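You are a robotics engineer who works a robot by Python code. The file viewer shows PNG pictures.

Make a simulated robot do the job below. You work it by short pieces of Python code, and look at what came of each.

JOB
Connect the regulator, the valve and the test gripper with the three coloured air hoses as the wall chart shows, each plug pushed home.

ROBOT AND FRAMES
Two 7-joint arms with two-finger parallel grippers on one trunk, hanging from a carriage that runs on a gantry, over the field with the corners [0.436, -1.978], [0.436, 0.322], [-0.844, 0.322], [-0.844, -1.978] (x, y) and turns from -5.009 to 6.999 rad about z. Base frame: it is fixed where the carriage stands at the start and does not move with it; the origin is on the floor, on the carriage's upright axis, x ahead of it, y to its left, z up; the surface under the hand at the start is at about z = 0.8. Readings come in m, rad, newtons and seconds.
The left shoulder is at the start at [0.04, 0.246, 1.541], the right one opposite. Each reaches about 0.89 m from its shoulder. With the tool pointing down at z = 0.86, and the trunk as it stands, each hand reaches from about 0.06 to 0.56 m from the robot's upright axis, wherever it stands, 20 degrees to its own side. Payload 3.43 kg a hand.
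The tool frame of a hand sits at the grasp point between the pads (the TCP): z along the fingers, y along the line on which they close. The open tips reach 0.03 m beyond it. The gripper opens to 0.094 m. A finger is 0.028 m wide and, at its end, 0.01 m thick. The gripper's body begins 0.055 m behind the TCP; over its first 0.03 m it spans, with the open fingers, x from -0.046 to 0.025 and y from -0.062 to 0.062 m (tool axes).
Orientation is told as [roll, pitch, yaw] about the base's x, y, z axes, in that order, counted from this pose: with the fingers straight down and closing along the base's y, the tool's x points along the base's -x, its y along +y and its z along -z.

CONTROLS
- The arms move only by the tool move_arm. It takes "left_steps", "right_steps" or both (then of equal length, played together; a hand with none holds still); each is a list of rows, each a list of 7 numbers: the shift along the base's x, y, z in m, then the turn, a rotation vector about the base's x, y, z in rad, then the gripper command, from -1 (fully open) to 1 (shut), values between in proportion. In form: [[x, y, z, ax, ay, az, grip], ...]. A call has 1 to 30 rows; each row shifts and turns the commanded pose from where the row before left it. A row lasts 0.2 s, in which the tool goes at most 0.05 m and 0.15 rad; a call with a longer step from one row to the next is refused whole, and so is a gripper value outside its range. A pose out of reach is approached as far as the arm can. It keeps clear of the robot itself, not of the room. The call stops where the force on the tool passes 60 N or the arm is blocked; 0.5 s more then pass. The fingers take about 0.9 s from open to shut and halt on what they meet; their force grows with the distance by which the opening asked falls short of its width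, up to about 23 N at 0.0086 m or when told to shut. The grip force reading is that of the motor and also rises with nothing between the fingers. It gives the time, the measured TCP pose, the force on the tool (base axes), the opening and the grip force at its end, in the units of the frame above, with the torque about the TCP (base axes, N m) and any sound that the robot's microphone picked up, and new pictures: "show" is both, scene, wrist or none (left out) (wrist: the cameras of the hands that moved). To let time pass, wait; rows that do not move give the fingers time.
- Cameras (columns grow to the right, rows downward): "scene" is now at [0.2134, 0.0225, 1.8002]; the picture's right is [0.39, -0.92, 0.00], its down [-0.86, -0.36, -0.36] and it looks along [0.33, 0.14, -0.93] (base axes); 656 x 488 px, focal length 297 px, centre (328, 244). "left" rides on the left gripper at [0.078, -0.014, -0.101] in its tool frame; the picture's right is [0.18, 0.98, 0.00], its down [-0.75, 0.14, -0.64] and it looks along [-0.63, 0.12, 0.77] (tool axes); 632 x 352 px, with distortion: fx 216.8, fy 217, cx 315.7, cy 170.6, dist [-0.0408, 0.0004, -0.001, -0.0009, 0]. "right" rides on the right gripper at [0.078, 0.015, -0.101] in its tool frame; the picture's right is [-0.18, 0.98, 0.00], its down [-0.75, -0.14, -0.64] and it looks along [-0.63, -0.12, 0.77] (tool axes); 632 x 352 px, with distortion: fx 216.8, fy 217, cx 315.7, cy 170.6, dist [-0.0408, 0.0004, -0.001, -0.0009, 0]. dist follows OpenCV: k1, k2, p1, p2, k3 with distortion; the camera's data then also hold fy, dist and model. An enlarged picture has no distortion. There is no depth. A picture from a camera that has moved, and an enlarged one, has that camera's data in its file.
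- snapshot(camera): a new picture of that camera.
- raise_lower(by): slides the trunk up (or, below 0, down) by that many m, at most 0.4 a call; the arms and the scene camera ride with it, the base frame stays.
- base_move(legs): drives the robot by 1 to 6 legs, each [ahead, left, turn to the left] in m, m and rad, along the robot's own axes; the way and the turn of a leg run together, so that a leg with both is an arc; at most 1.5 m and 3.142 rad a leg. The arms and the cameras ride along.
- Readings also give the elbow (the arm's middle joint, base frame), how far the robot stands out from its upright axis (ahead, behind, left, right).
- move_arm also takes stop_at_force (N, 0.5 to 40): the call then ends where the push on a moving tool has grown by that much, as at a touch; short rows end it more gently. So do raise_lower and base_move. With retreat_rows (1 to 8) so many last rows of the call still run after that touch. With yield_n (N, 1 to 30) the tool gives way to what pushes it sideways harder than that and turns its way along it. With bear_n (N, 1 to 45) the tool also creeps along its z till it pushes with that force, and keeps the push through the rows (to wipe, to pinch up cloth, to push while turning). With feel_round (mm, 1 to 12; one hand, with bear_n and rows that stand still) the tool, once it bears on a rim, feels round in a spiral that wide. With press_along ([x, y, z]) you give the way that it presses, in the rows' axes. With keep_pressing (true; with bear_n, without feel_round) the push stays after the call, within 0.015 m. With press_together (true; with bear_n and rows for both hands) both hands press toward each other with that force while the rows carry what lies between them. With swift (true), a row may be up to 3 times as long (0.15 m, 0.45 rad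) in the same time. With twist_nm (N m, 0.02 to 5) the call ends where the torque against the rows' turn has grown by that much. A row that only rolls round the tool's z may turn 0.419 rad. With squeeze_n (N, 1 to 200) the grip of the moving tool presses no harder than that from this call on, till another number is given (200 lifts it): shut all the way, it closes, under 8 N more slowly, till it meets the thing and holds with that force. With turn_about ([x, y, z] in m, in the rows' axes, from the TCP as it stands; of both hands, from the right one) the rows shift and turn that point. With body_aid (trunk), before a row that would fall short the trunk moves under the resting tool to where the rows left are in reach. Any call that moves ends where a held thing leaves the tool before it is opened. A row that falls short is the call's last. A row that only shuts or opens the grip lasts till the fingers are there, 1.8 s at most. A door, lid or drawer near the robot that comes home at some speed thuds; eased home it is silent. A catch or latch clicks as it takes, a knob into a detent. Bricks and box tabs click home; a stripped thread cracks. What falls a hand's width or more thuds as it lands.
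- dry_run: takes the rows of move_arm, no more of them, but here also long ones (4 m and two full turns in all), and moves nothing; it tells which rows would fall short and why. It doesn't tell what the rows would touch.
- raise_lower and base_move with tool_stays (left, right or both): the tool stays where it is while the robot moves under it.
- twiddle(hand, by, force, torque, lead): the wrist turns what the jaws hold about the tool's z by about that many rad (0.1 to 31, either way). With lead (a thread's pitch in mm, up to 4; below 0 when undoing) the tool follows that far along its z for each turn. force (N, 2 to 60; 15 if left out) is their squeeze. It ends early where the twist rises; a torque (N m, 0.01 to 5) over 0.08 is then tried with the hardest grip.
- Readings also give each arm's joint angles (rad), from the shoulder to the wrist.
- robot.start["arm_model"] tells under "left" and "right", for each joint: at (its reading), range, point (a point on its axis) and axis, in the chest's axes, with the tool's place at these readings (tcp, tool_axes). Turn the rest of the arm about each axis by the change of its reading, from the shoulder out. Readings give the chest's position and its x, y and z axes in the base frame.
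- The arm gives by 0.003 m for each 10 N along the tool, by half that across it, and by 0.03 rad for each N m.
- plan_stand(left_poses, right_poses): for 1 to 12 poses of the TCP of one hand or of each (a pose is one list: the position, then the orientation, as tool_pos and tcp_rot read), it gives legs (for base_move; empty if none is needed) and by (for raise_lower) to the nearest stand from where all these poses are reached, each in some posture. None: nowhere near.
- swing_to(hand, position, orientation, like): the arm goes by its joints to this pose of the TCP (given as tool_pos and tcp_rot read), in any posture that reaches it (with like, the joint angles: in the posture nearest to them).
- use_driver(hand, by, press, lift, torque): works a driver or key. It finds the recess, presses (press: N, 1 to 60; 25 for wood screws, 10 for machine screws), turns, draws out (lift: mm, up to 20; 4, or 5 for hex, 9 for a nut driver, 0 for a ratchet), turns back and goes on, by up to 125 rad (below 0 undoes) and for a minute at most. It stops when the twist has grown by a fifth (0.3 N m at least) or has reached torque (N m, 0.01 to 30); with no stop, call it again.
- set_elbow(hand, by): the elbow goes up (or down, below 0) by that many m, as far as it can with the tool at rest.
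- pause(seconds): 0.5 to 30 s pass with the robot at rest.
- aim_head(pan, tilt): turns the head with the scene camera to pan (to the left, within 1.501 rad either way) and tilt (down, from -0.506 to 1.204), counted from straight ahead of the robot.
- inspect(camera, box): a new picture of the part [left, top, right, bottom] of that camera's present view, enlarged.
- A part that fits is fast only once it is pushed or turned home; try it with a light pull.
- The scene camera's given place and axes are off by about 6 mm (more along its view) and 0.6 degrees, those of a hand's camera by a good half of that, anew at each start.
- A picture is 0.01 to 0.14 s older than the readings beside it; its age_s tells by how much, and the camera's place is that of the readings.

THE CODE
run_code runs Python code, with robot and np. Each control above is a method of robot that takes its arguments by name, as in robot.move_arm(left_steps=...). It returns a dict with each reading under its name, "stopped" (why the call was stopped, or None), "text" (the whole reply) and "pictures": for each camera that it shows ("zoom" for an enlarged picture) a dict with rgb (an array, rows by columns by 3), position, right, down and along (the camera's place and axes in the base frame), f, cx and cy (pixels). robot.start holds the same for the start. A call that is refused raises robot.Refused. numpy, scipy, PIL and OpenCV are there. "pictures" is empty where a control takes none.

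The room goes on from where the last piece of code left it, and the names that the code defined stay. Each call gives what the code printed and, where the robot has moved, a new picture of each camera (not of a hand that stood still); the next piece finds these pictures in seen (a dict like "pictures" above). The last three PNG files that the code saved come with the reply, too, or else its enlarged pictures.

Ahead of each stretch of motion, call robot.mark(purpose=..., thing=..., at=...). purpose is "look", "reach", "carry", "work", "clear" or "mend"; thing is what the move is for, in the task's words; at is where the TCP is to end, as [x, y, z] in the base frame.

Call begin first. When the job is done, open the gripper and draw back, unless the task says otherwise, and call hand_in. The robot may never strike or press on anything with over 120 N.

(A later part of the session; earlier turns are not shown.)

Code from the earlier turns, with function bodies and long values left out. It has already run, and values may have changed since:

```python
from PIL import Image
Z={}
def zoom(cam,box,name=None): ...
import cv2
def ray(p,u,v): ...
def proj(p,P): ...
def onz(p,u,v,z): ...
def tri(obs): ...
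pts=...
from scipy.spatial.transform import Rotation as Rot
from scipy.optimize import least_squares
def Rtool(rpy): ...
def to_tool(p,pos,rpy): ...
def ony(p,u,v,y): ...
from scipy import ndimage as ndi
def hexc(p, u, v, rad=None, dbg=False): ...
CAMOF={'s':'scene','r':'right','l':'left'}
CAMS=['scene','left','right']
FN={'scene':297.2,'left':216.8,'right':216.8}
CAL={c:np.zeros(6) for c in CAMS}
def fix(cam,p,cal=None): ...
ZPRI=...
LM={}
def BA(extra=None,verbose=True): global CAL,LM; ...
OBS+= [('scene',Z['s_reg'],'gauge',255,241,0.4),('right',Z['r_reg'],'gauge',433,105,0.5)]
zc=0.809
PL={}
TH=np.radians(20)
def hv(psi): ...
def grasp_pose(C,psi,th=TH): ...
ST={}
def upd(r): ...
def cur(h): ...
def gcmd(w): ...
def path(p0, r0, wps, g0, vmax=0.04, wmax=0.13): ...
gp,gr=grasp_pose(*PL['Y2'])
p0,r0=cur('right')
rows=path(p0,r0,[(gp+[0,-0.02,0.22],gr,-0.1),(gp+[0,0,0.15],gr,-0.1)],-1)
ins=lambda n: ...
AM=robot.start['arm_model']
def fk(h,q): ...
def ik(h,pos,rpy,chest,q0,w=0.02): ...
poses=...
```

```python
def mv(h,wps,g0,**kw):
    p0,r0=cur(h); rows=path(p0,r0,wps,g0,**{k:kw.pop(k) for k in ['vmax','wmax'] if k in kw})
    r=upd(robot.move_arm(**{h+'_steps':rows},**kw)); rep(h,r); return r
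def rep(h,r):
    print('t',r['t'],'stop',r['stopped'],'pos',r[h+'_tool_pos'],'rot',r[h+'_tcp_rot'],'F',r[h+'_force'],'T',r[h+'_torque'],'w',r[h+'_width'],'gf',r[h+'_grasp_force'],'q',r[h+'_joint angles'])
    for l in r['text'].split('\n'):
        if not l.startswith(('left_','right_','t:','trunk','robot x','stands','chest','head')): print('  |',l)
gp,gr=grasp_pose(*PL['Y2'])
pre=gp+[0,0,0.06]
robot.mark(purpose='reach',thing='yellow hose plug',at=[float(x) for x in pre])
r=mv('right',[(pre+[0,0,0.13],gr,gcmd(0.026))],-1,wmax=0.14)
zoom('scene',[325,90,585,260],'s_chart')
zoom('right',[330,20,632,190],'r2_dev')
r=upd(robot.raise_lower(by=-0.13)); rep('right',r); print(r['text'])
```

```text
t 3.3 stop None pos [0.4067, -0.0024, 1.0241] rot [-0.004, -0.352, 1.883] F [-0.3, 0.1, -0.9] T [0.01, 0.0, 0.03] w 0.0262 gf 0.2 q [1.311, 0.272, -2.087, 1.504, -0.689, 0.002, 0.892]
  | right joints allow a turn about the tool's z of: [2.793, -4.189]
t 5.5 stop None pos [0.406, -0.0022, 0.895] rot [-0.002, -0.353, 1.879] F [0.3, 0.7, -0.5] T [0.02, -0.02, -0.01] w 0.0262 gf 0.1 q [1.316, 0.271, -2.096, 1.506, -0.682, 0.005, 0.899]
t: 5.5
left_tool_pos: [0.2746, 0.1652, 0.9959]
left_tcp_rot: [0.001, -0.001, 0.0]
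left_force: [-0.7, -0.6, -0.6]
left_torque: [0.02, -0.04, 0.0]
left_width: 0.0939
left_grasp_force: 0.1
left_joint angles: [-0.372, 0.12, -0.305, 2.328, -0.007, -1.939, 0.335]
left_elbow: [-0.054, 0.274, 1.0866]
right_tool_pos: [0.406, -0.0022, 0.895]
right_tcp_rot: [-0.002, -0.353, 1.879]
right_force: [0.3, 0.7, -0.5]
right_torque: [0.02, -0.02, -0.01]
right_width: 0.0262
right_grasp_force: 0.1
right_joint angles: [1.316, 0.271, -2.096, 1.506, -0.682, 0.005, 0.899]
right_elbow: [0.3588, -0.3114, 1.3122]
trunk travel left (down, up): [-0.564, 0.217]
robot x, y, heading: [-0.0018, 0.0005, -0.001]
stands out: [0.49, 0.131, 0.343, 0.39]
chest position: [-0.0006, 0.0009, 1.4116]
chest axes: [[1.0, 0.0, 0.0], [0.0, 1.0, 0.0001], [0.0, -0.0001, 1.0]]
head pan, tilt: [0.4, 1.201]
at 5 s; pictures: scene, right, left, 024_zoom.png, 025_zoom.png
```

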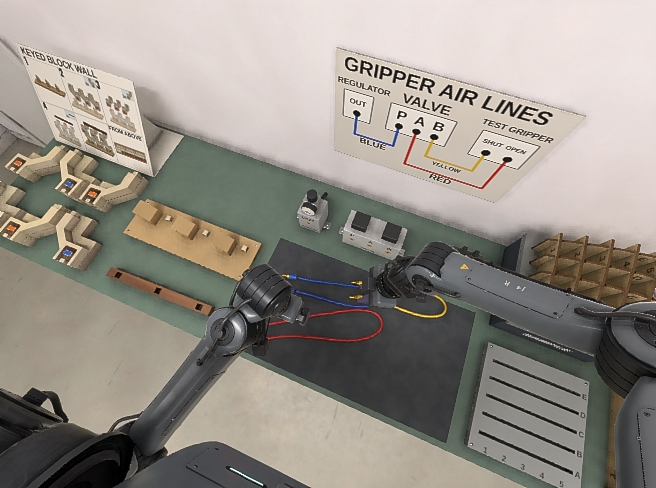

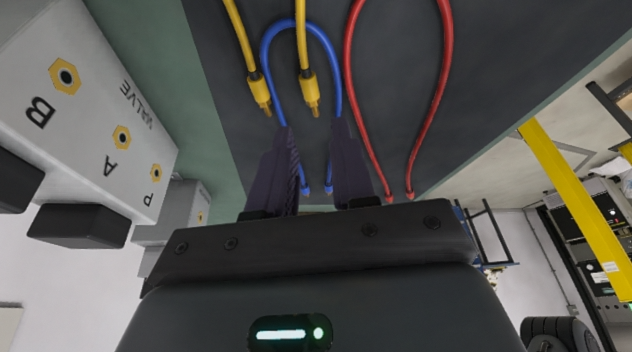

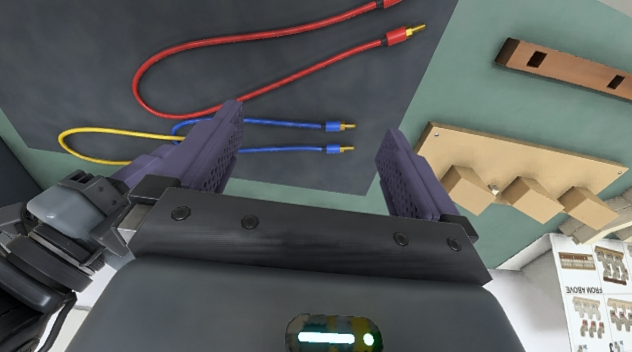

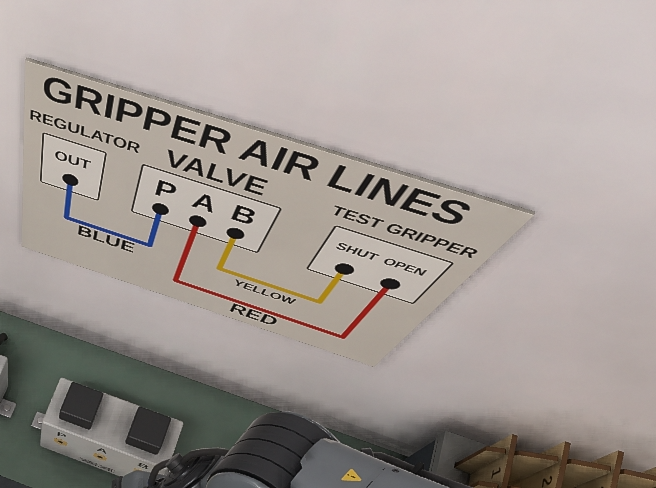

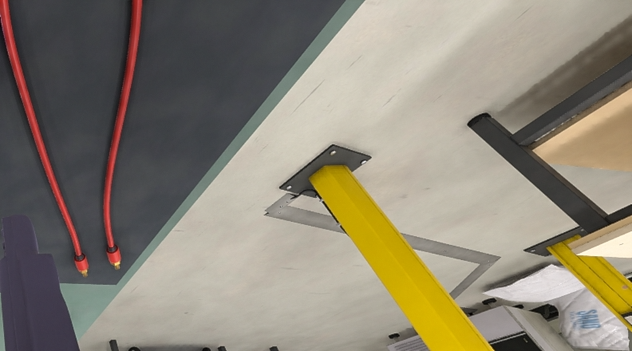

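```python
def zoom_at(cam,P,half,name,base=None):
    b=base or robot.snapshot(camera=cam)['pictures'][cam]
    u,v=proj(fix(cam,b),P); H,W=b['rgb'].shape[:2]; hh=half*H/W
    u=np.clip(u,half,W-half); v=np.clip(v,hh,H-hh)
    return zoom(cam,[int(u-half),int(v-hh),int(u+half),int(v+hh)],name)
def add_ports(cam,names,tag,half=52,tol=25):
    b=robot.snapshot(camera=cam)['pictures'][cam]
    for n in names:
        p=zoom_at(cam,LM[n],half,tag+n,b); u,v=proj(fix(cam,p),LM[n])
        try: uu,vv,a,d=hexc(p,u,v)
        except Exception as e: print(n,'none'); continue
        print(n,'pred',round(u,1),round(v,1),'found',round(uu,1),round(vv,1),a)
        if d<tol: OBS.append((cam,p,n,uu,vv,0.15))
add_ports('right',['B','A','P','OUT'],'r3')
add_ports('scene',['B','A','P','OUT'],'s3')
BA(verbose=2)
zoom('right',[225,45,365,135],'r3_plug')
```

```text
B pred 338.9 188.3 found 292.7 192.3 25315.0
A pred 330.3 182.9 found 296.5 190.3 11536.0
P pred 327.4 175.6 found 301.2 181.1 5796.0
OUT pred 324.1 176.8 found 305.7 181.1 1645.0
B pred 330.5 249.0 found 331.2 249.5 551.5
A pred 330.0 247.6 found 330.2 247.8 531.5
P pred 331.3 246.8 found 331.4 247.2 525.0
OUT pred 332.7 247.5 found 332.3 247.8 483.0
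rms 0.3126741214388575
scene [ 0.14 -0.25  0.84] [-0.2 -2.6  2.7]
left [-0.1   0.14 -0.23] [0.4 1.9 4. ]
right [-0.05  0.04 -0.02] [ 0.5 -0.7 -0.1]
A [0.5526 0.0377 0.8478] [0.9 1.5 1.2] [0.2, 0.1, 0.1, 0.1]
B [ 0.5524 -0.0185  0.848 ] [0.9 1.4 1.7] [0.2, 0.1, 0.3]
OPEN [ 0.5522 -0.2401  0.8474] [1.  1.3 1.6] [0.2, 0.2, 0.1]
OUT [0.5529 0.2334 0.8482] [1.3 2.1 1.3] [0.3, 0.1, 0.3, 0.1, 0.2]
P [0.5526 0.0939 0.848 ] [1.  1.6 1.2] [0.2, 0.1, 0.1, 0.0]
SHUT [ 0.5523 -0.176   0.8474] [0.9 1.3 1.5] [0.4, 0.2, 0.1]
at 5 s; pictures: 036_zoom.png, 037_zoom.png, 038_zoom.png
```

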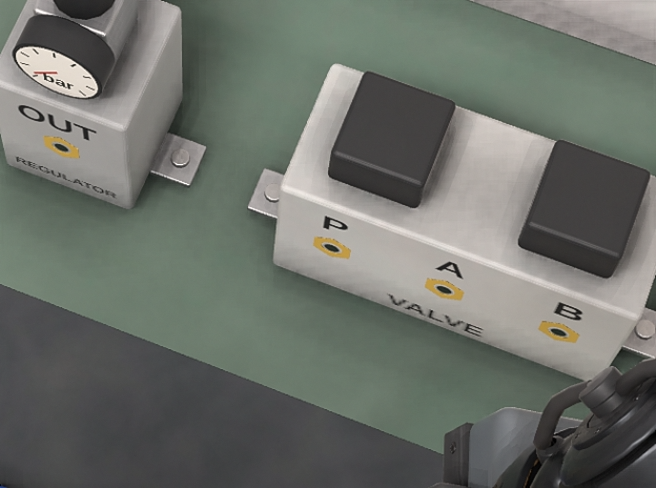

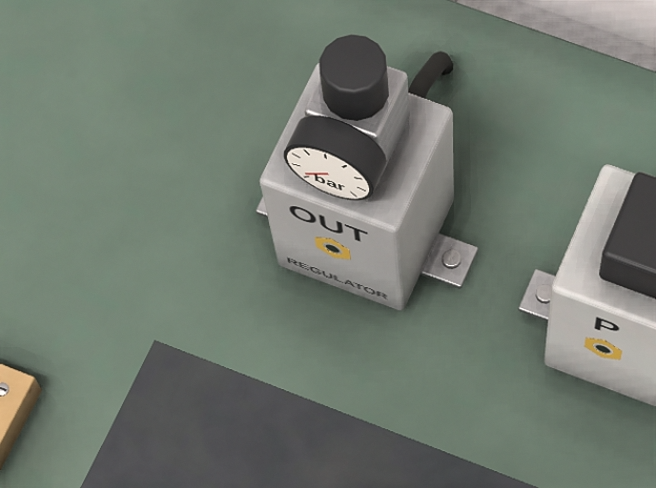

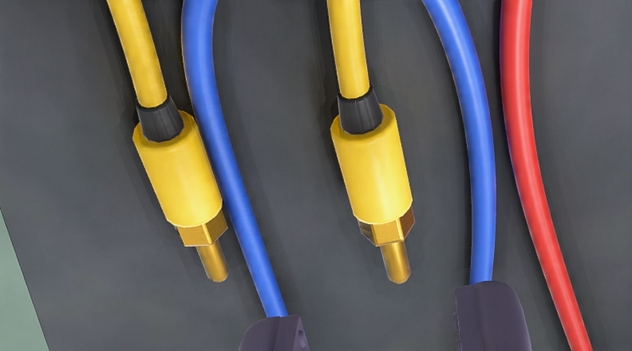

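```python
for n in ['B','A','P']:
    p=Z['r3'+n]; uu,vv,a,d=hexc(p,300,185); OBS.append(('right',p,n,uu,vv,0.2))
OBS+=[('scene',Z['s_yel'],'Y2tip',163,317,0.25),('right',Z['r3_plug'],'Y2tip',400,277,0.5),('scene',Z['s_yel'],'Y1tip',184,146,0.25),('right',Z['r3_plug'],'Y1tip',219,275,0.5)]
BA(verbose=2); print(LM['Y2tip'],LM['Y1tip'])
PROF=[(0.034,0.0022),(0.033,0.0032),(0.018,0.0032),(0.011,0.0075),(-0.011,0.0075),(-0.011,0.005),(-0.0175,0.0037)]
def plug_axes(psi,pit=0):
    a=np.array([np.cos(psi)*np.cos(pit),np.sin(psi)*np.cos(pit),np.sin(pit)]); b=np.array([-np.sin(psi),np.cos(psi),0]); return a,b,np.cross(a,b)
def overlay(cam,p,plugs,fn,pts=(),sc=1.5):
    q=fix(cam,p); im=cv2.resize(np.ascontiguousarray(p['rgb']),None,fx=sc,fy=sc,interpolation=cv2.INTER_CUBIC)
    for C,psi,pit in plugs:
        a,b,c=plug_axes(psi,pit)
        for s,rr in PROF:
            P=[(proj(q,C+a*s+rr*(b*np.cos(t)+c*np.sin(t)))+.5)*sc-.5 for t in np.linspace(0,2*np.pi,40)]
            cv2.polylines(im,[np.round(np.array(P)*16).astype(np.int32)],True,(0,255,255),1,cv2.LINE_AA,4)
    for P in pts:
        u,v=(proj(q,P)+.5)*sc-.5; cv2.drawMarker(im,(int(round(u)),int(round(v))),(255,0,255),cv2.MARKER_CROSS,12,1)
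    Image.fromarray(im).save(fn)
# barrel fit from colour silhouette
def colmask(im,col):
    im=im.astype(float); R,G,B=im[...,0],im[...,1],im[...,2]
    if col=='yellow': return (R-B>60)&(G-B>40)
    if col=='blue': return (B-R>50)
    if col=='red': return (R-G>55)&(R-B>50)
q=fix('scene',Z['s_yel']); P=np.array([onz(q,u,v,0.8085) for u,v in [(161,317),(224,321),(251,323),(334,330),(360,333)]]); d=P[0]-P[3]
C=(P[2]+P[3])/2; psi=np.arctan2(d[1],d[0]); print(C,np.degrees(psi))
overlay('right',Z['r3_plug'],[(C,psi,0)],'o1.png'); overlay('scene',Z['s_yel'],[(C,psi,0)],'o2.png')
```

```text
rms 0.31791085714947104
scene [ 0.15 -0.25  0.85] [-0.1 -2.4  3. ]
left [-0.1   0.14 -0.23] [0.4 1.9 3.9]
right [-0.11  0.04 -0.01] [ 0.5 -1.2 -0.3]
A [0.5524 0.0376 0.8481] [0.9 0.8 1.1] [0.2, 0.6, 0.2, 0.1, 0.4]
B [ 0.5524 -0.0186  0.8481] [0.8 0.7 1.1] [0.4, 0.7, 0.2, 0.3]
OPEN [ 0.552  -0.24    0.8476] [0.9 0.9 1.5] [0.2, 0.2, 0.1]
OUT [0.5529 0.2333 0.8482] [1.3 1.4 1.2] [0.3, 0.2, 0.2, 0.6, 0.3]
P [0.5525 0.0938 0.8481] [1.  0.9 1.1] [0.0, 0.4, 0.2, 0.1, 0.5]
SHUT [ 0.5522 -0.176   0.8476] [0.8 0.7 1.3] [0.3, 0.2, 0.1]
[0.3951 0.0387 0.8136] [0.4404 0.0496 0.8055]
[0.4063 0.0071 0.8085] 107.81680996835392
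at 5 s; pictures: o1.png, o2.png
```

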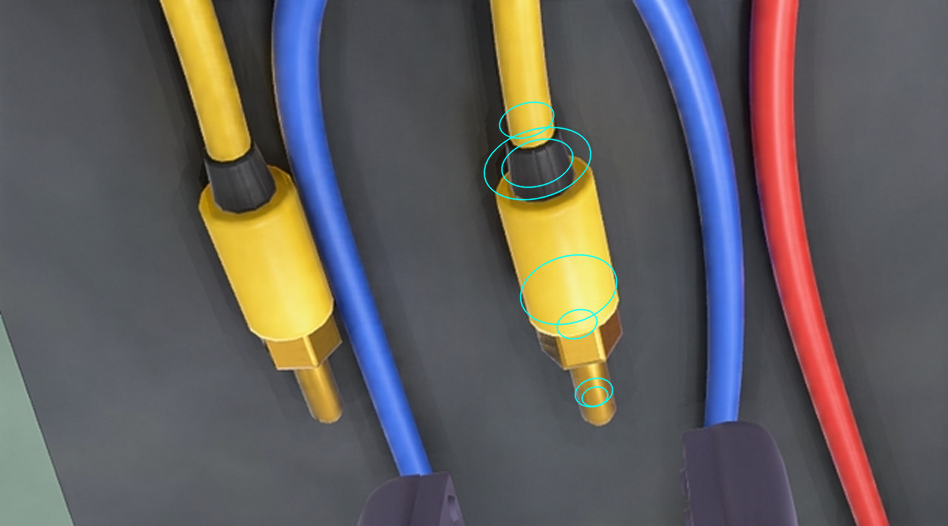

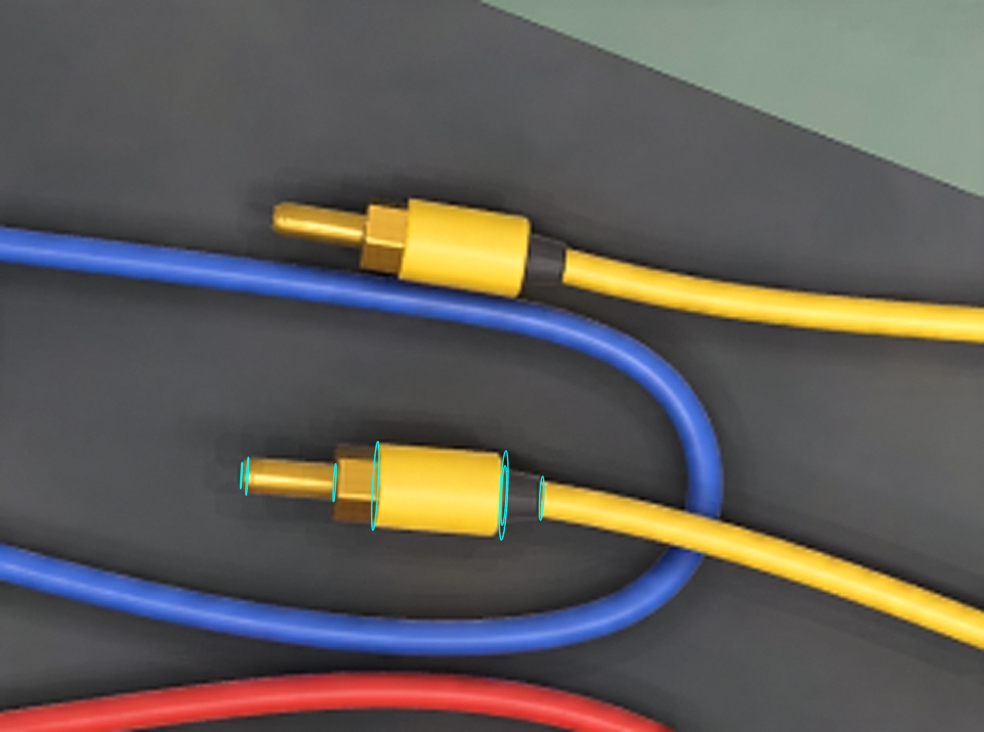

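```python
zoom('scene',[335,272,390,313],'s4_yel')
zoom('right',[270,60,350,125],'r4_plug')
zoom('left',[150,100,250,160],'l4_yel')
```

```text
at 5 s; pictures: 039_zoom.png, 040_zoom.png, 041_zoom.png
```

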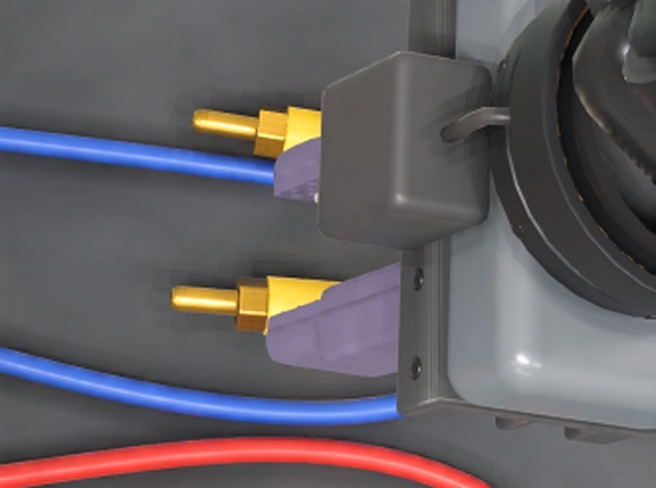

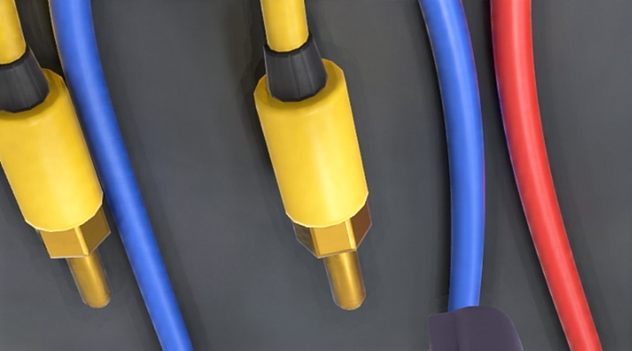

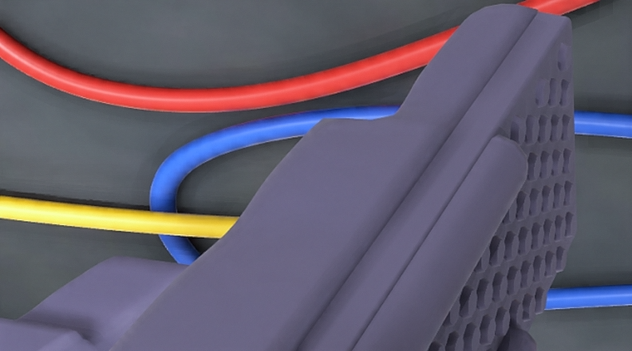

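```python
a=zoom('left',[0,150,220,352],'l4_rhand')
b=zoom('scene',[345,235,465,325],'s4_rhand')
p,rp=cur('right'); R=Rtool(rp)
P=[p+R@np.array(v) for v in [(0,0,0),(0.078,0.015,-0.101),(-0.046,0.062,-0.055),(-0.046,-0.062,-0.055),(0.025,0.062,-0.055),(0.025,-0.062,-0.055),(0,0,-0.19)]]
overlay('left',a,[],'o1.png',P); overlay('scene',b,[],'o2.png',P)
print([proj(fix('scene',b),x)*1.5 for x in P]); print([proj(fix('left',a),x)*1.5 for x in P])
```

```text
[array([185.6821, 469.4264]), array([580.6624, 499.7965]), array([121.3672, 626.5799]), array([138.1931, 216.8403]), array([339.1983, 656.8911]), array([342.7439, 256.3252]), array([526.0973, 341.0524])]
[array([537.3725,  53.638 ]), array([200.5143, 149.8078]), array([396.0602,  39.0583]), array([577.7713, 224.0521]), array([292.4133,  15.932 ]), array([488.1971, 191.4825]), array([-44.4215, 494.8138])]
at 5 s; pictures: o1.png, o2.png
```

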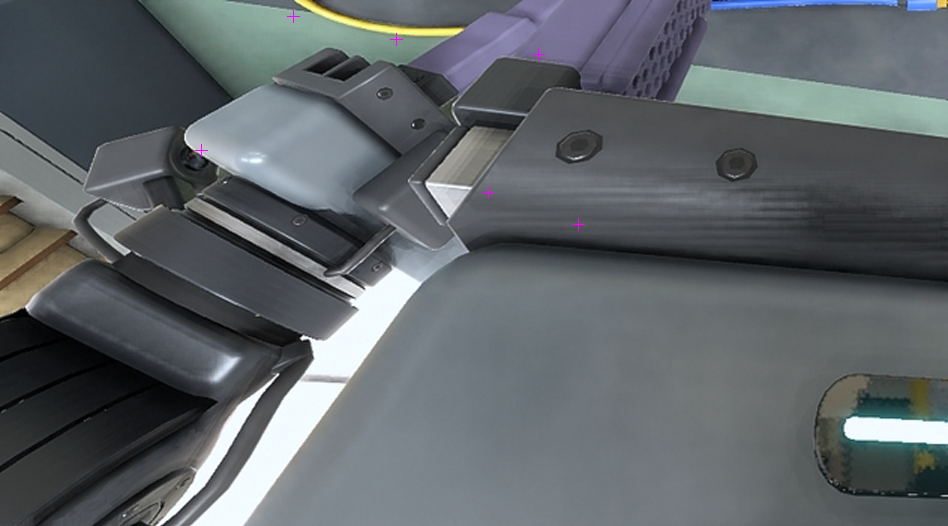

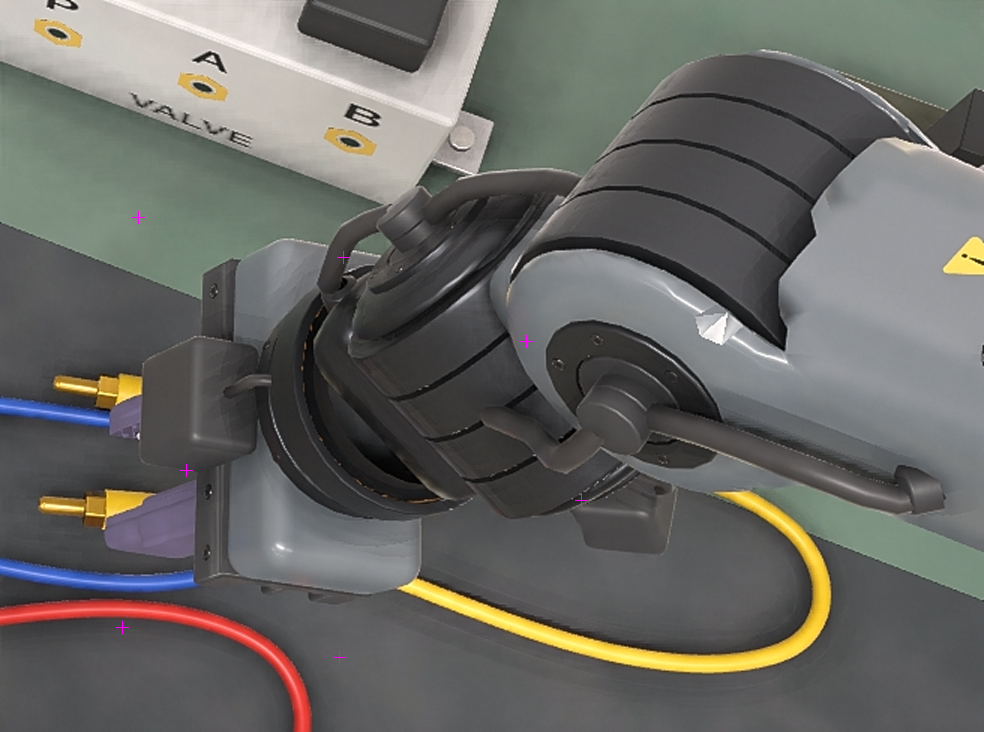

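```python
OBS=[o for o in OBS if o[2] not in('Y1tip','Y2tip')]
def fitplug(obs,C0,psi0,zpri=None,pitsig=0.3):
    def f(x):
        a,_,_=plug_axes(x[3],x[4]); r=[]
        for cam,pn,s,u,v in obs:
            p=Z[pn]; r+=list((proj(fix(cam,p),x[:3]+a*s)-[u,v])*FN[cam]/p['f']/0.3)
        if zpri: r.append((x[2]-zpri[0])/zpri[1])
        r.append(x[4]/pitsig)
        return np.array(r)
    s=least_squares(f,np.r_[C0,psi0,0],x_scale=[1e-3]*3+[.02,.02])
    print('C',s.x[:3],'psi',np.degrees(s.x[3]).round(1),'pit',np.degrees(s.x[4]).round(1),'res',s.fun.round(1))
    return s.x[:3],s.x[3],s.x[4]
Y2=fitplug([('right','r4_plug',-0.011,299.5,84),('right','r4_plug',0.011,328.5,198),('right','r4_plug',0.0325,349,297),
 ('scene','s4_yel',0.034,172,298),('scene','s4_yel',0.018,237,302),('scene','s4_yel',0.011,267,305)],C,psi)
Y1=fitplug([('right','r4_plug',0.011,62,209),('right','r4_plug',0.0325,96,294),
 ('scene','s4_yel',0.034,193,121),('scene','s4_yel',0.018,257,130),('scene','s4_yel',0.011,286,134)],PL['Y1'][0],PL['Y1'][1])
overlay('right',Z['r4_plug'],[Y2,Y1],'o1.png'); overlay('scene',Z['s4_yel'],[Y2,Y1],'o2.png')
```

```text
C [0.4054 0.0067 0.8131] psi 107.5 pit 0.4 res [ 0.3 -0.9 -0.5  1.7  0.6 -1.1 -0.1 -0.7  0.1 -0.3 -0.2 -0.5  0. ]
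C [0.4474 0.0166 0.8085] psi 101.9 pit -4.7 res [ 0.2 -0.1  0.4 -0.1  0.3 -0.8  0.2 -0.6 -0.1 -0.5 -0.3]
at 5 s; pictures: o1.png, o2.png
```

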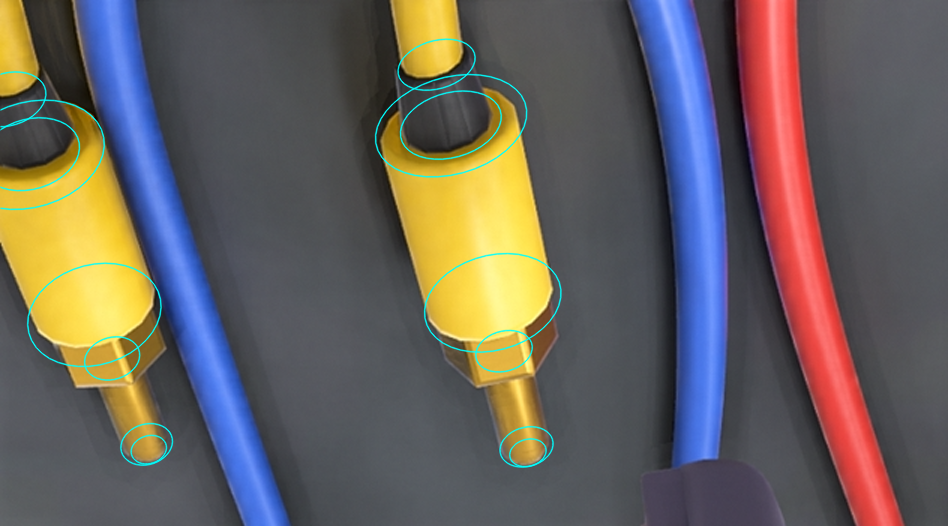

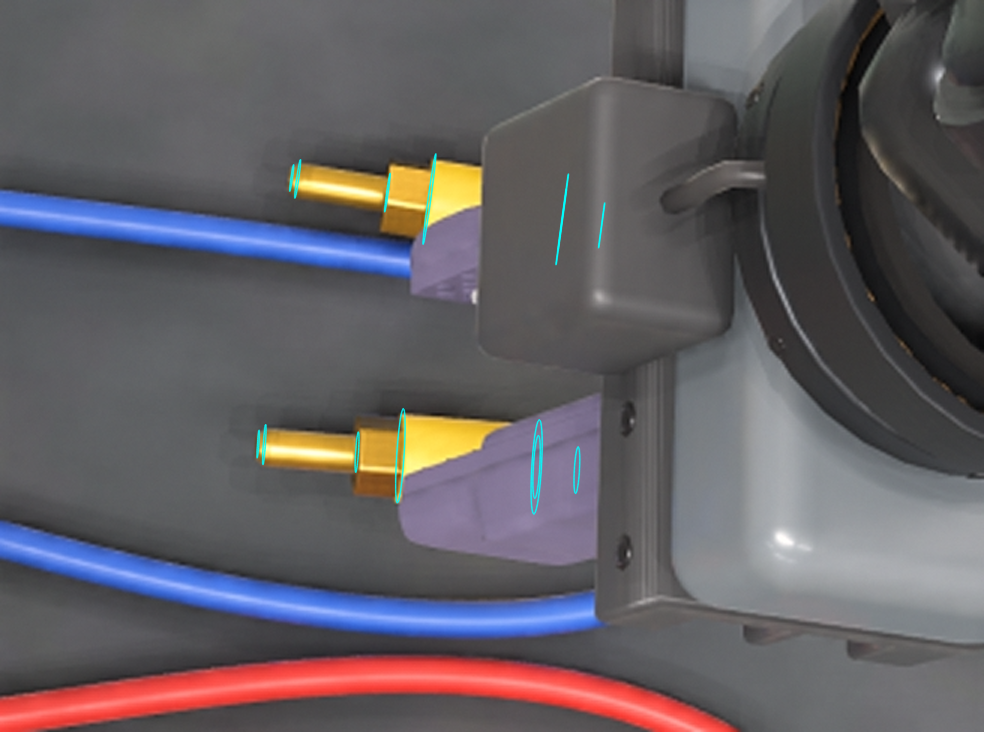

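```python
PROF=[(0.034,0.0022),(0.033,0.003),(0.018,0.003),(0.011,0.007),(-0.011,0.007),(-0.011,0.0047),(-0.0175,0.0037)]
FW=0.010
def gpose(C,psi,z=None):
    p=np.array(C)-FW*hv(psi); p[2]=C[2]+0.0255 if z is None else z
    return p,np.array([0,-TH,psi])
gp,gr=gpose(Y2[0],Y2[1],0.8375)
robot.mark(purpose='reach',thing='yellow hose plug',at=[float(x) for x in gp])
g=gcmd(0.026)
r=mv('right',[(gp+[0,0,0.015],gr,g,0.025),(gp,gr,g,0.008)],g)
zoom('right',[265,95,375,185],'r5_open')
print(r['right_force'])
if abs(r['right_force'][2])<6:
    r=upd(robot.move_arm(right_steps=[[0,0,0,0,0,0,1]])); rep('right',r)
    zoom('right',[265,95,375,185],'r5_shut')
    overlay('right',Z['r5_open'],[Y2],'o1.png'); overlay('right',Z['r5_shut'],[Y2],'o2.png')
```

```text
t 6.5 stop None pos [0.4073, -0.0028, 0.838] rot [-0.002, -0.344, 1.88] F [-0.4, 0.4, 2.0] T [-0.01, 0.03, 0.01] w 0.0262 gf 0.7 q [1.204, 0.206, -2.128, 1.321, -0.625, 0.028, 0.813]
  | right joints allow a turn about the tool's z of: [3.665, -4.014]
[-0.4, 0.4, 2.0]
t 7.3 stop None pos [0.4062, -0.0022, 0.8379] rot [0.002, -0.344, 1.881] F [-2.7, -0.6, 3.5] T [-0.06, 0.12, 0.0] w 0.0131 gf 23.1 q [1.204, 0.204, -2.126, 1.319, -0.63, 0.033, 0.815]
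  | right joints allow a turn about the tool's z of: [3.665, -4.014]
at 7 s; pictures: scene, right, o1.png, o2.png
```

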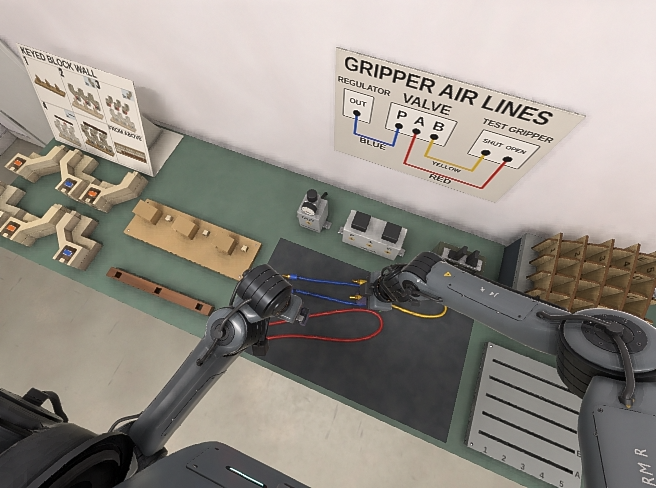

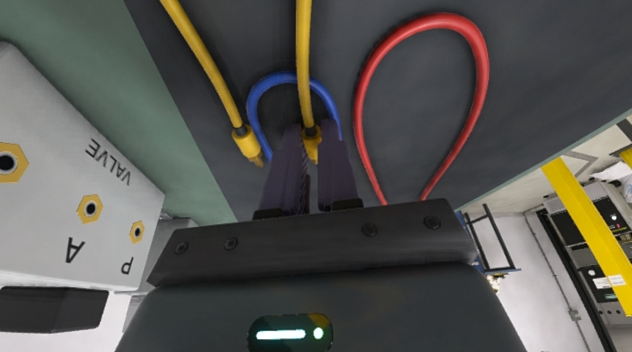

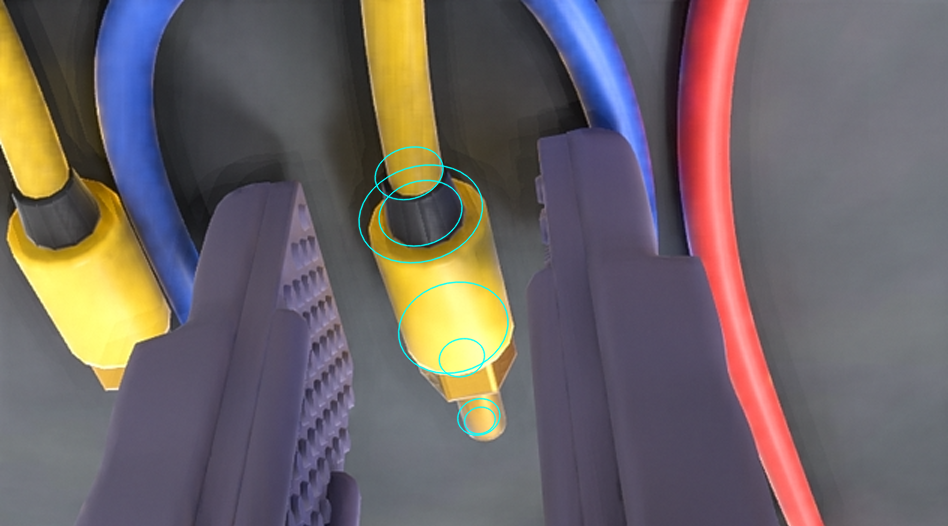

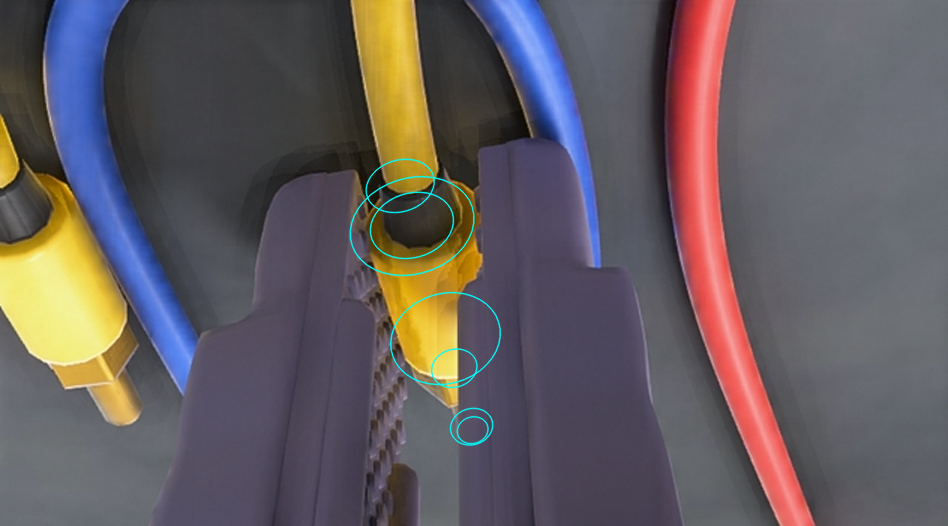

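```python
Y2=fitplug([('right','r4_plug',-0.011,299.5,84),('right','r4_plug',0.011,328.5,198),('right','r4_plug',0.0325,349,297),
 ('scene','s4_yel',0.034,172,298),('scene','s4_yel',0.018,237,302),('scene','s4_yel',0.011,267,305),
 ('right','r5_open',-0.011,284.5,146),('right','r5_open',0.011,308,221),('right','r5_open',0.0325,322.5,282)],Y2[0],Y2[1])
p,rp=cur('right'); R=Rtool(rp)
print('in tool',R.T@(Y2[0]-p),R.T@plug_axes(Y2[1],Y2[2])[0])
zoom('scene',[335,272,390,313],'s5_yel')
overlay('scene',Z['s5_yel'],[Y2],'o2.png'); overlay('right',Z['r5_open'],[Y2],'o1.png')
add_ports('right',['A','P'],'r5',tol=70)
```

```text
C [0.4051 0.0055 0.8148] psi 107.4 pit 0.3 res [ 2.4 -0.2  1.6  3.   2.6  0.5  1.1 -0.3  1.4  0.1  1.1 -0.  -1.3 -0.9 -3.   0.2 -1.1 -1.7  0. ]
in tool [ 0.0005 -0.0013  0.0243] [-0.9433 -0.0068  0.3318]
A pred 332.5 174.2 found 342.1 174.9 17777.0
P pred 330.7 171.4 found 338.8 171.6 8167.0
at 7 s; pictures: o2.png, o1.png
```

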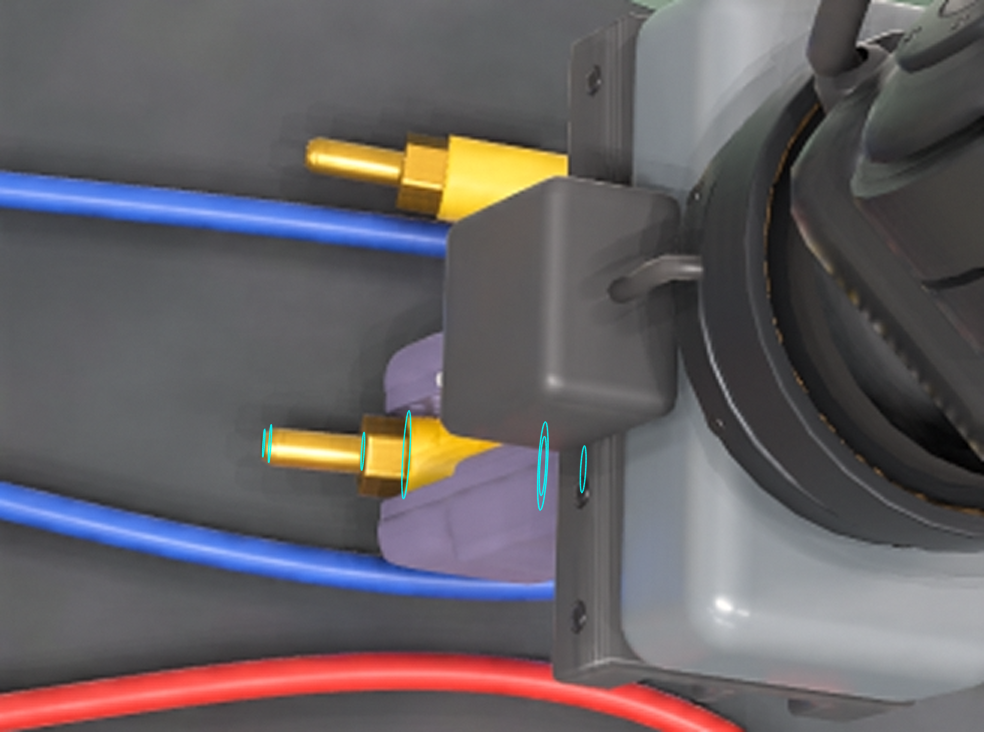

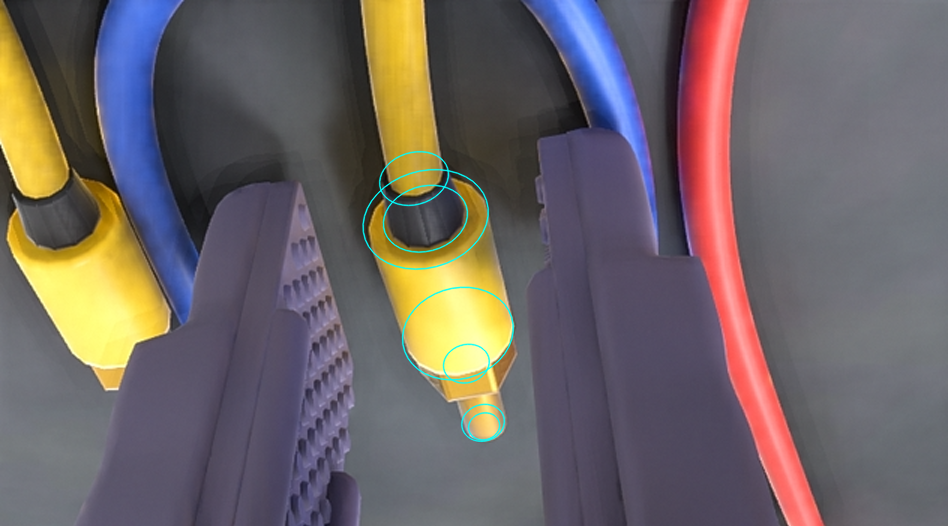

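```python
def smooth(p0,r0,p1,r1,g0,g1,lift=0.0,n=None,rstart=0.1,rend=0.95,vmax=0.035,wmax=0.13,up_first=0.0,via=None):
    # eased path with an arch; returns rows
    Ra=Rot.from_euler('xyz',r0); Rb=Rot.from_euler('xyz',r1); rv=(Rb*Ra.inv()).as_rotvec()
    p0=np.array(p0);p1=np.array(p1)
    c=[p0]+[np.array(v) for v in (via or [])]+[p1]
    def bez(t):
        q=list(c)
        while len(q)>1: q=[a*(1-t)+b*t for a,b in zip(q[:-1],q[1:])]
        return q[0]
    for n in range(3,31):
        ts=np.linspace(0,1,n+1); es=0.5*ts+0.5*(3*ts**2-2*ts**3)
        P=np.array([bez(e) for e in es]); fr=np.clip((ts-rstart)/(rend-rstart),0,1)
        if np.linalg.norm(np.diff(P,axis=0),axis=1).max()<=vmax and np.diff(fr).max()*np.linalg.norm(rv)<=wmax: break
    return [[float(x) for x in [*(P[i+1]-P[i]),*(rv*(fr[i+1]-fr[i])),g0+(g1-g0)*min(1,ts[i+1]*1.5)]] for i in range(n)]
INH=np.array([0.0,0,0.0252])   # barrel centre in tool frame
def tcp_for(port,gap,inh=None,th=TH,psi=0.):
    # gap: pin tip to the face
    inh=INH if inh is None else inh
    rp=np.array([0,-th,psi]); return LM[port]-np.array([gap+0.034,0,0])-Rtool(rp)@inh, rp
p1,r1=tcp_for('B',0.02); p0,r0=cur('right'); print(p1)
rows=smooth(p0,r0,p1,r1,1,1,via=[p0+[0,0,0.06],p1+[-0.04,0,0.015]],wmax=0.14)
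print(len(rows),robot.dry_run(right_steps=rows)['text'])
robot.mark(purpose='carry',thing='yellow hose plug to valve port B',at=[float(x) for x in p1])
r=upd(robot.move_arm(right_steps=rows)); rep('right',r)
add_ports('right',['A','P'],'r6',tol=70)
zoom('right',[200,100,440,235],'r6')
b=robot.snapshot(camera='scene')['pictures']['scene']; zoom_at('scene',LM['B'],45,'s6',b)
```

```text
[ 0.4898 -0.0186  0.8717]
16 every row is in reach
t 11.0 stop None pos [0.4909, -0.0185, 0.8709] rot [-0.003, -0.35, -0.004] F [0.1, 0.1, 0.1] T [-0.01, -0.02, 0.0] w 0.0131 gf 23.6 q [0.974, 0.215, -1.625, 1.283, -0.942, -0.78, 2.405]
  | right joints allow a turn about the tool's z of: [2.967, -6.109]
A pred 312.6 180.5 found 288.8 183.5 12859.0
P pred 313.4 178.5 found 288.4 182.6 13150.0
at 11 s; pictures: scene, right, 057_zoom.png, 058_zoom.png, 060_zoom.png
```

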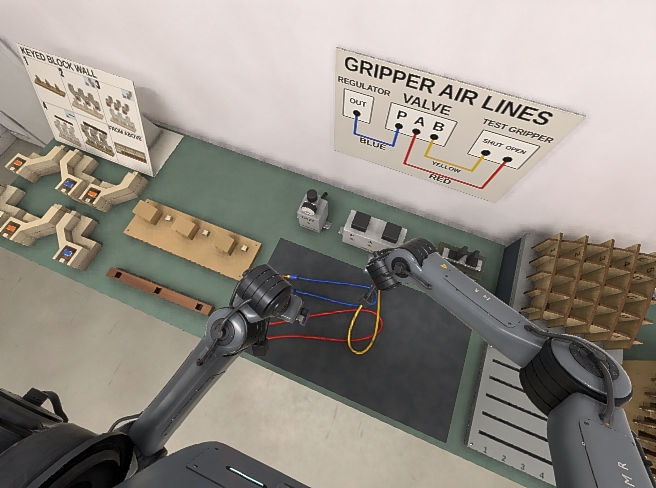

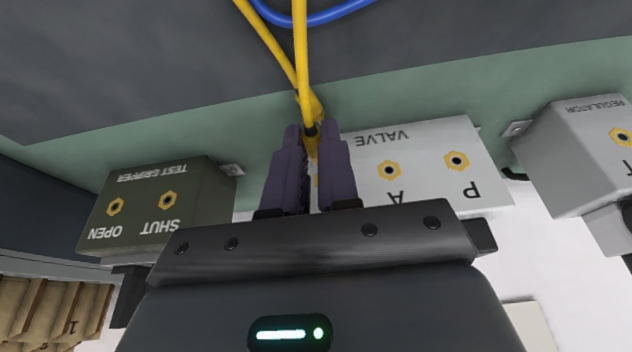

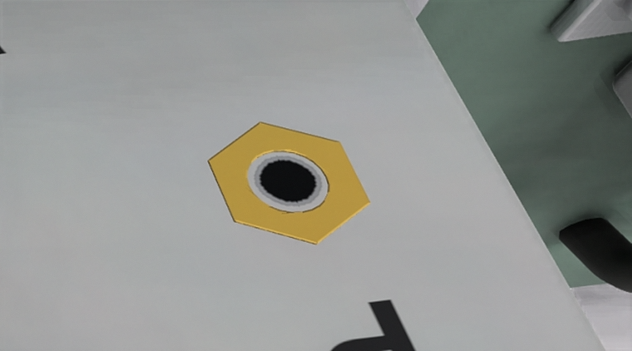

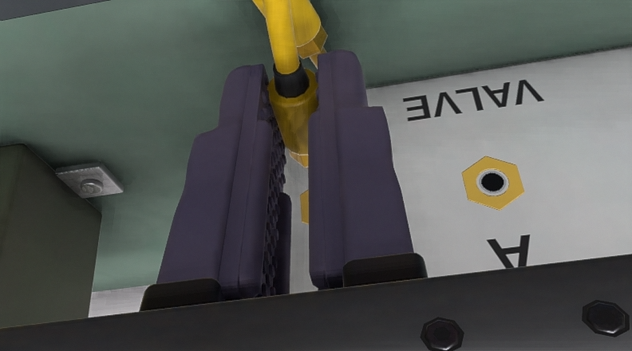

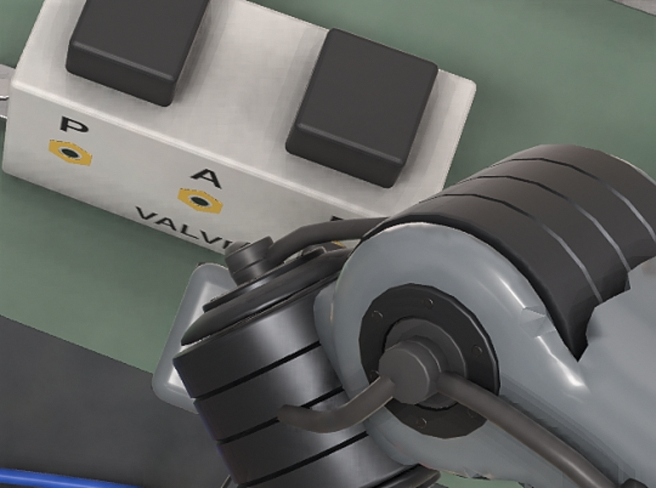

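```python
add_ports('right',['SHUT','OPEN'],'r6',tol=70)
import inspect as _i
POSE_SIG=np.array([.0018]*3+[.0005]*3)
def BA(extra=None,verbose=True):
    global CAL,LM,PCOR
    names=sorted({o[2] for o in OBS}); names=[n for n in names if sum(o[2]==n for o in OBS)>=2]
    obs=[o for o in OBS if o[2] in names]; pics=[]
    for o in obs:
        key=(o[0],tuple(np.round(o[1]['position'],5)))
        if key not in pics: pics.append(key)
    pidx=[pics.index((o[0],tuple(np.round(o[1]['position'],5)))) for o in obs]
    X0=[LM[n] if n in LM else tri([(o[1],o[3],o[4]) for o in obs if o[2]==n])[0] for n in names]
    x0=np.r_[np.concatenate([CAL[c] for c in CAMS]),np.concatenate(X0),np.zeros(6*len(pics))]
    sig=np.r_[[.007]*3,.004,.004,.007,[.004]*3,.0022,.0022,.0035,[.004]*3,.0022,.0022,.0035]
    ps=np.concatenate([POSE_SIG*(0.5 if k[0]=='scene' else 1) for k in pics])
    n0=18+3*len(names)
    def res(x,full=False):
        cal={c:x[6*i:6*i+6] for i,c in enumerate(CAMS)}
        L={n:x[18+3*i:21+3*i] for i,n in enumerate(names)}; r=[]; cache={}
        for (c,p,n,u,v,sg),pi in zip(obs,pidx):
            if pi not in cache: cache[pi]=fix(c,p,cal[c]+x[n0+6*pi:n0+6*pi+6])
            q=dict(cache[pi]); q.update({k:p[k] for k in('f','cx','cy')}); q['fy']=p.get('fy',p['f']); q['dist']=p.get('dist')
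            r+=list((proj(q,L[n])-[u,v])*FN[c]/p['f']/sg)
        nr=len(r); r+=list(x[:18]/sig); r+=list(x[n0:]/ps)
        for n,(z,s) in ZPRI.items():
            if n in L: r.append((L[n][2]-z)/s)
        if extra: r+=list(extra(L,cal))
        return (np.array(r),cal,L,nr) if full else np.array(r)
    sol=least_squares(res,x0,loss='soft_l1',f_scale=2.0,x_scale=1e-3)
    r,cal,L,nr=res(sol.x,True); CAL={c:v.copy() for c,v in cal.items()}; LM.update({n:v.copy() for n,v in L.items()})
    PCOR={k:sol.x[n0+6*i:n0+6*i+6] for i,k in enumerate(pics)}
    sd=np.sqrt(np.diag(np.linalg.inv(sol.jac.T@sol.jac)))
    print('rms',np.sqrt(np.mean(r[:nr]**2)))
    for c in CAMS: print(c,np.degrees(CAL[c][:3]).round(2),(CAL[c][3:]*1e3).round(1))
    if verbose==3:
        for k,v in PCOR.items(): print('  ',k[0],np.round(k[1],3),(v*1e3).round(1))
    for i,n in enumerate(names):
        rr=[round(float(np.hypot(r[2*j],r[2*j+1])),1) for j,o in enumerate(obs) if o[2]==n]
        if verbose==True or n in ['OUT','P','A','B','SHUT','OPEN'] or max(rr)>3: print(n,L[n],(sd[18+3*i:21+3*i]*1e3).round(1),rr)
def planar(L,cal):
    return list(((L['P']+L['B'])/2-L['A'])/0.0001)+[(L[n][2]-L['A'][2])/0.0003 for n in['OUT','P','B','SHUT','OPEN']]
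BA(planar,3)
zoom('right',[255,60,365,150],'r6_y1')
zoom('left',[60,110,300,245],'l6')
zoom('scene',[320,240,440,360],'s6b')
```

```text
SHUT pred 324.5 175.7 found 309.4 178.2 8196.5
OPEN pred 329.7 173.5 found 316.6 175.0 6537.0
rms 0.30611388695920005
scene [ 0.08 -0.15  0.77] [-0.3 -1.9  4.5]
left [-0.03  0.02 -0.27] [-0.6  1.3  4.4]
right [-0.14  0.01 -0.11] [ 0.9 -2.  -1.4]
   scene [0.213 0.022 1.8  ] [-0.2 -0.1  0.1 -0.   0.  -0. ]
   right [ 0.48  -0.116  1.229] [-0.8 -2.2 -0.9 -0.7  0.1  0.1]
   left [0.197 0.151 1.226] [-0.1  0.1 -0.8 -0.   0.1  0.1]
   right [ 0.425 -0.11   0.962] [ 0.8  1.6  0.2  0.2 -0.2  0.3]
   scene [0.214 0.023 1.67 ] [ 0.2  0.1  0.1  0.  -0.   0. ]
   right [ 0.426 -0.11   0.906] [ 0.1 -0.6  0.4 -0.2 -0.2 -0.1]
   right [ 0.384 -0.006  0.938] [-0.6  1.  -0.1  0.7  0.2 -0.3]
A [0.5512 0.0359 0.8483] [0.6 0.7 1. ] [0.0, 0.1, 0.1, 0.1, 0.5, 0.1, 0.5]
B [ 0.5512 -0.0201  0.8484] [0.6 0.6 1. ] [0.1, 0.9, 0.2, 0.2]
OPEN [ 0.5511 -0.2414  0.8483] [0.8 0.8 1. ] [0.4, 0.4, 0.1, 0.1]
OUT [0.5515 0.2309 0.8483] [1.  1.1 1. ] [0.5, 0.3, 0.2, 0.4, 0.5]
P [0.5513 0.0919 0.8483] [0.7 0.8 1. ] [0.1, 0.4, 0.3, 0.2, 0.3, 0.1, 0.2]
SHUT [ 0.5511 -0.1774  0.8483] [0.7 0.7 1. ] [0.3, 0.3, 0.2, 0.0]
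at 11 s; pictures: 065_zoom.png, 066_zoom.png, 067_zoom.png
```

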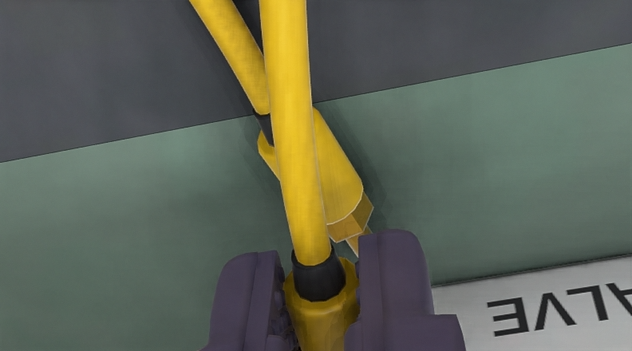

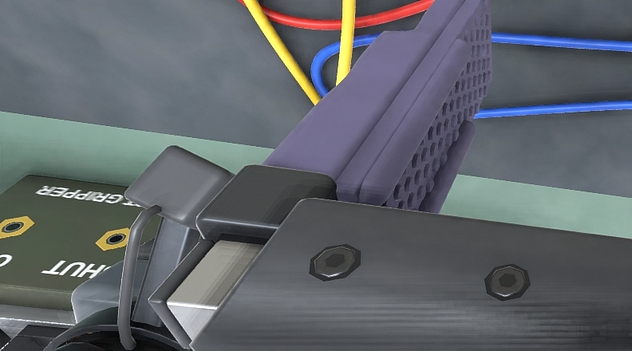

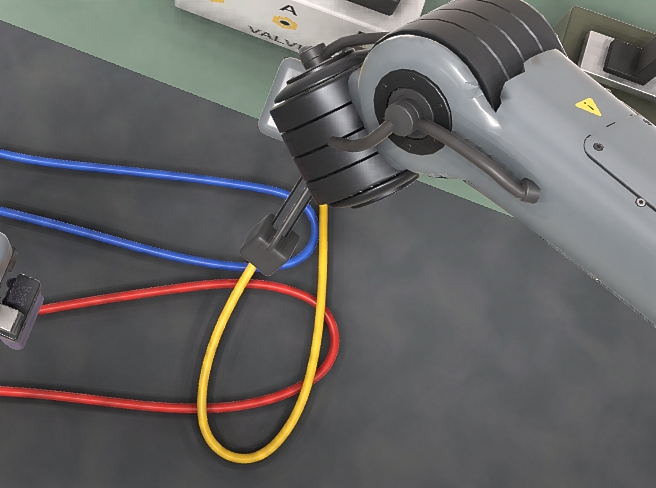

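```python
q=fix('right',Z['r6_y1']); a=onz(q,287,128,0.808); b=onz(q,337,200,0.808); print('Y1',(a+b)/2,np.degrees(np.arctan2(*(b-a)[1::-1])))
p0,r0=cur('right')
p1=p0+[0,-0.065,0]
robot.mark(purpose='carry',thing='yellow hose, free end drawn clear of port B',at=[float(x) for x in p1])
rows=smooth(p0,r0,p1,[0,-TH,-0.1],1,1,vmax=0.02,rstart=0,rend=1)
r=upd(robot.move_arm(right_steps=rows)); rep('right',r)
zoom('right',[215,40,395,170],'r7_y1')
```

```text
Y1 [ 0.4979 -0.0222  0.808 ] 16.500063512439446
t 12.3 stop None pos [0.4927, -0.0844, 0.8724] rot [0.007, -0.349, -0.097] F [0.7, 0.2, -0.9] T [0.02, -0.03, 0.0] w 0.0131 gf 23.2 q [0.965, 0.379, -1.607, 1.405, -0.934, -0.785, 2.449]
  | right joints allow a turn about the tool's z of: [3.142, -6.109]
at 12 s; pictures: scene, right, 069_zoom.png
```

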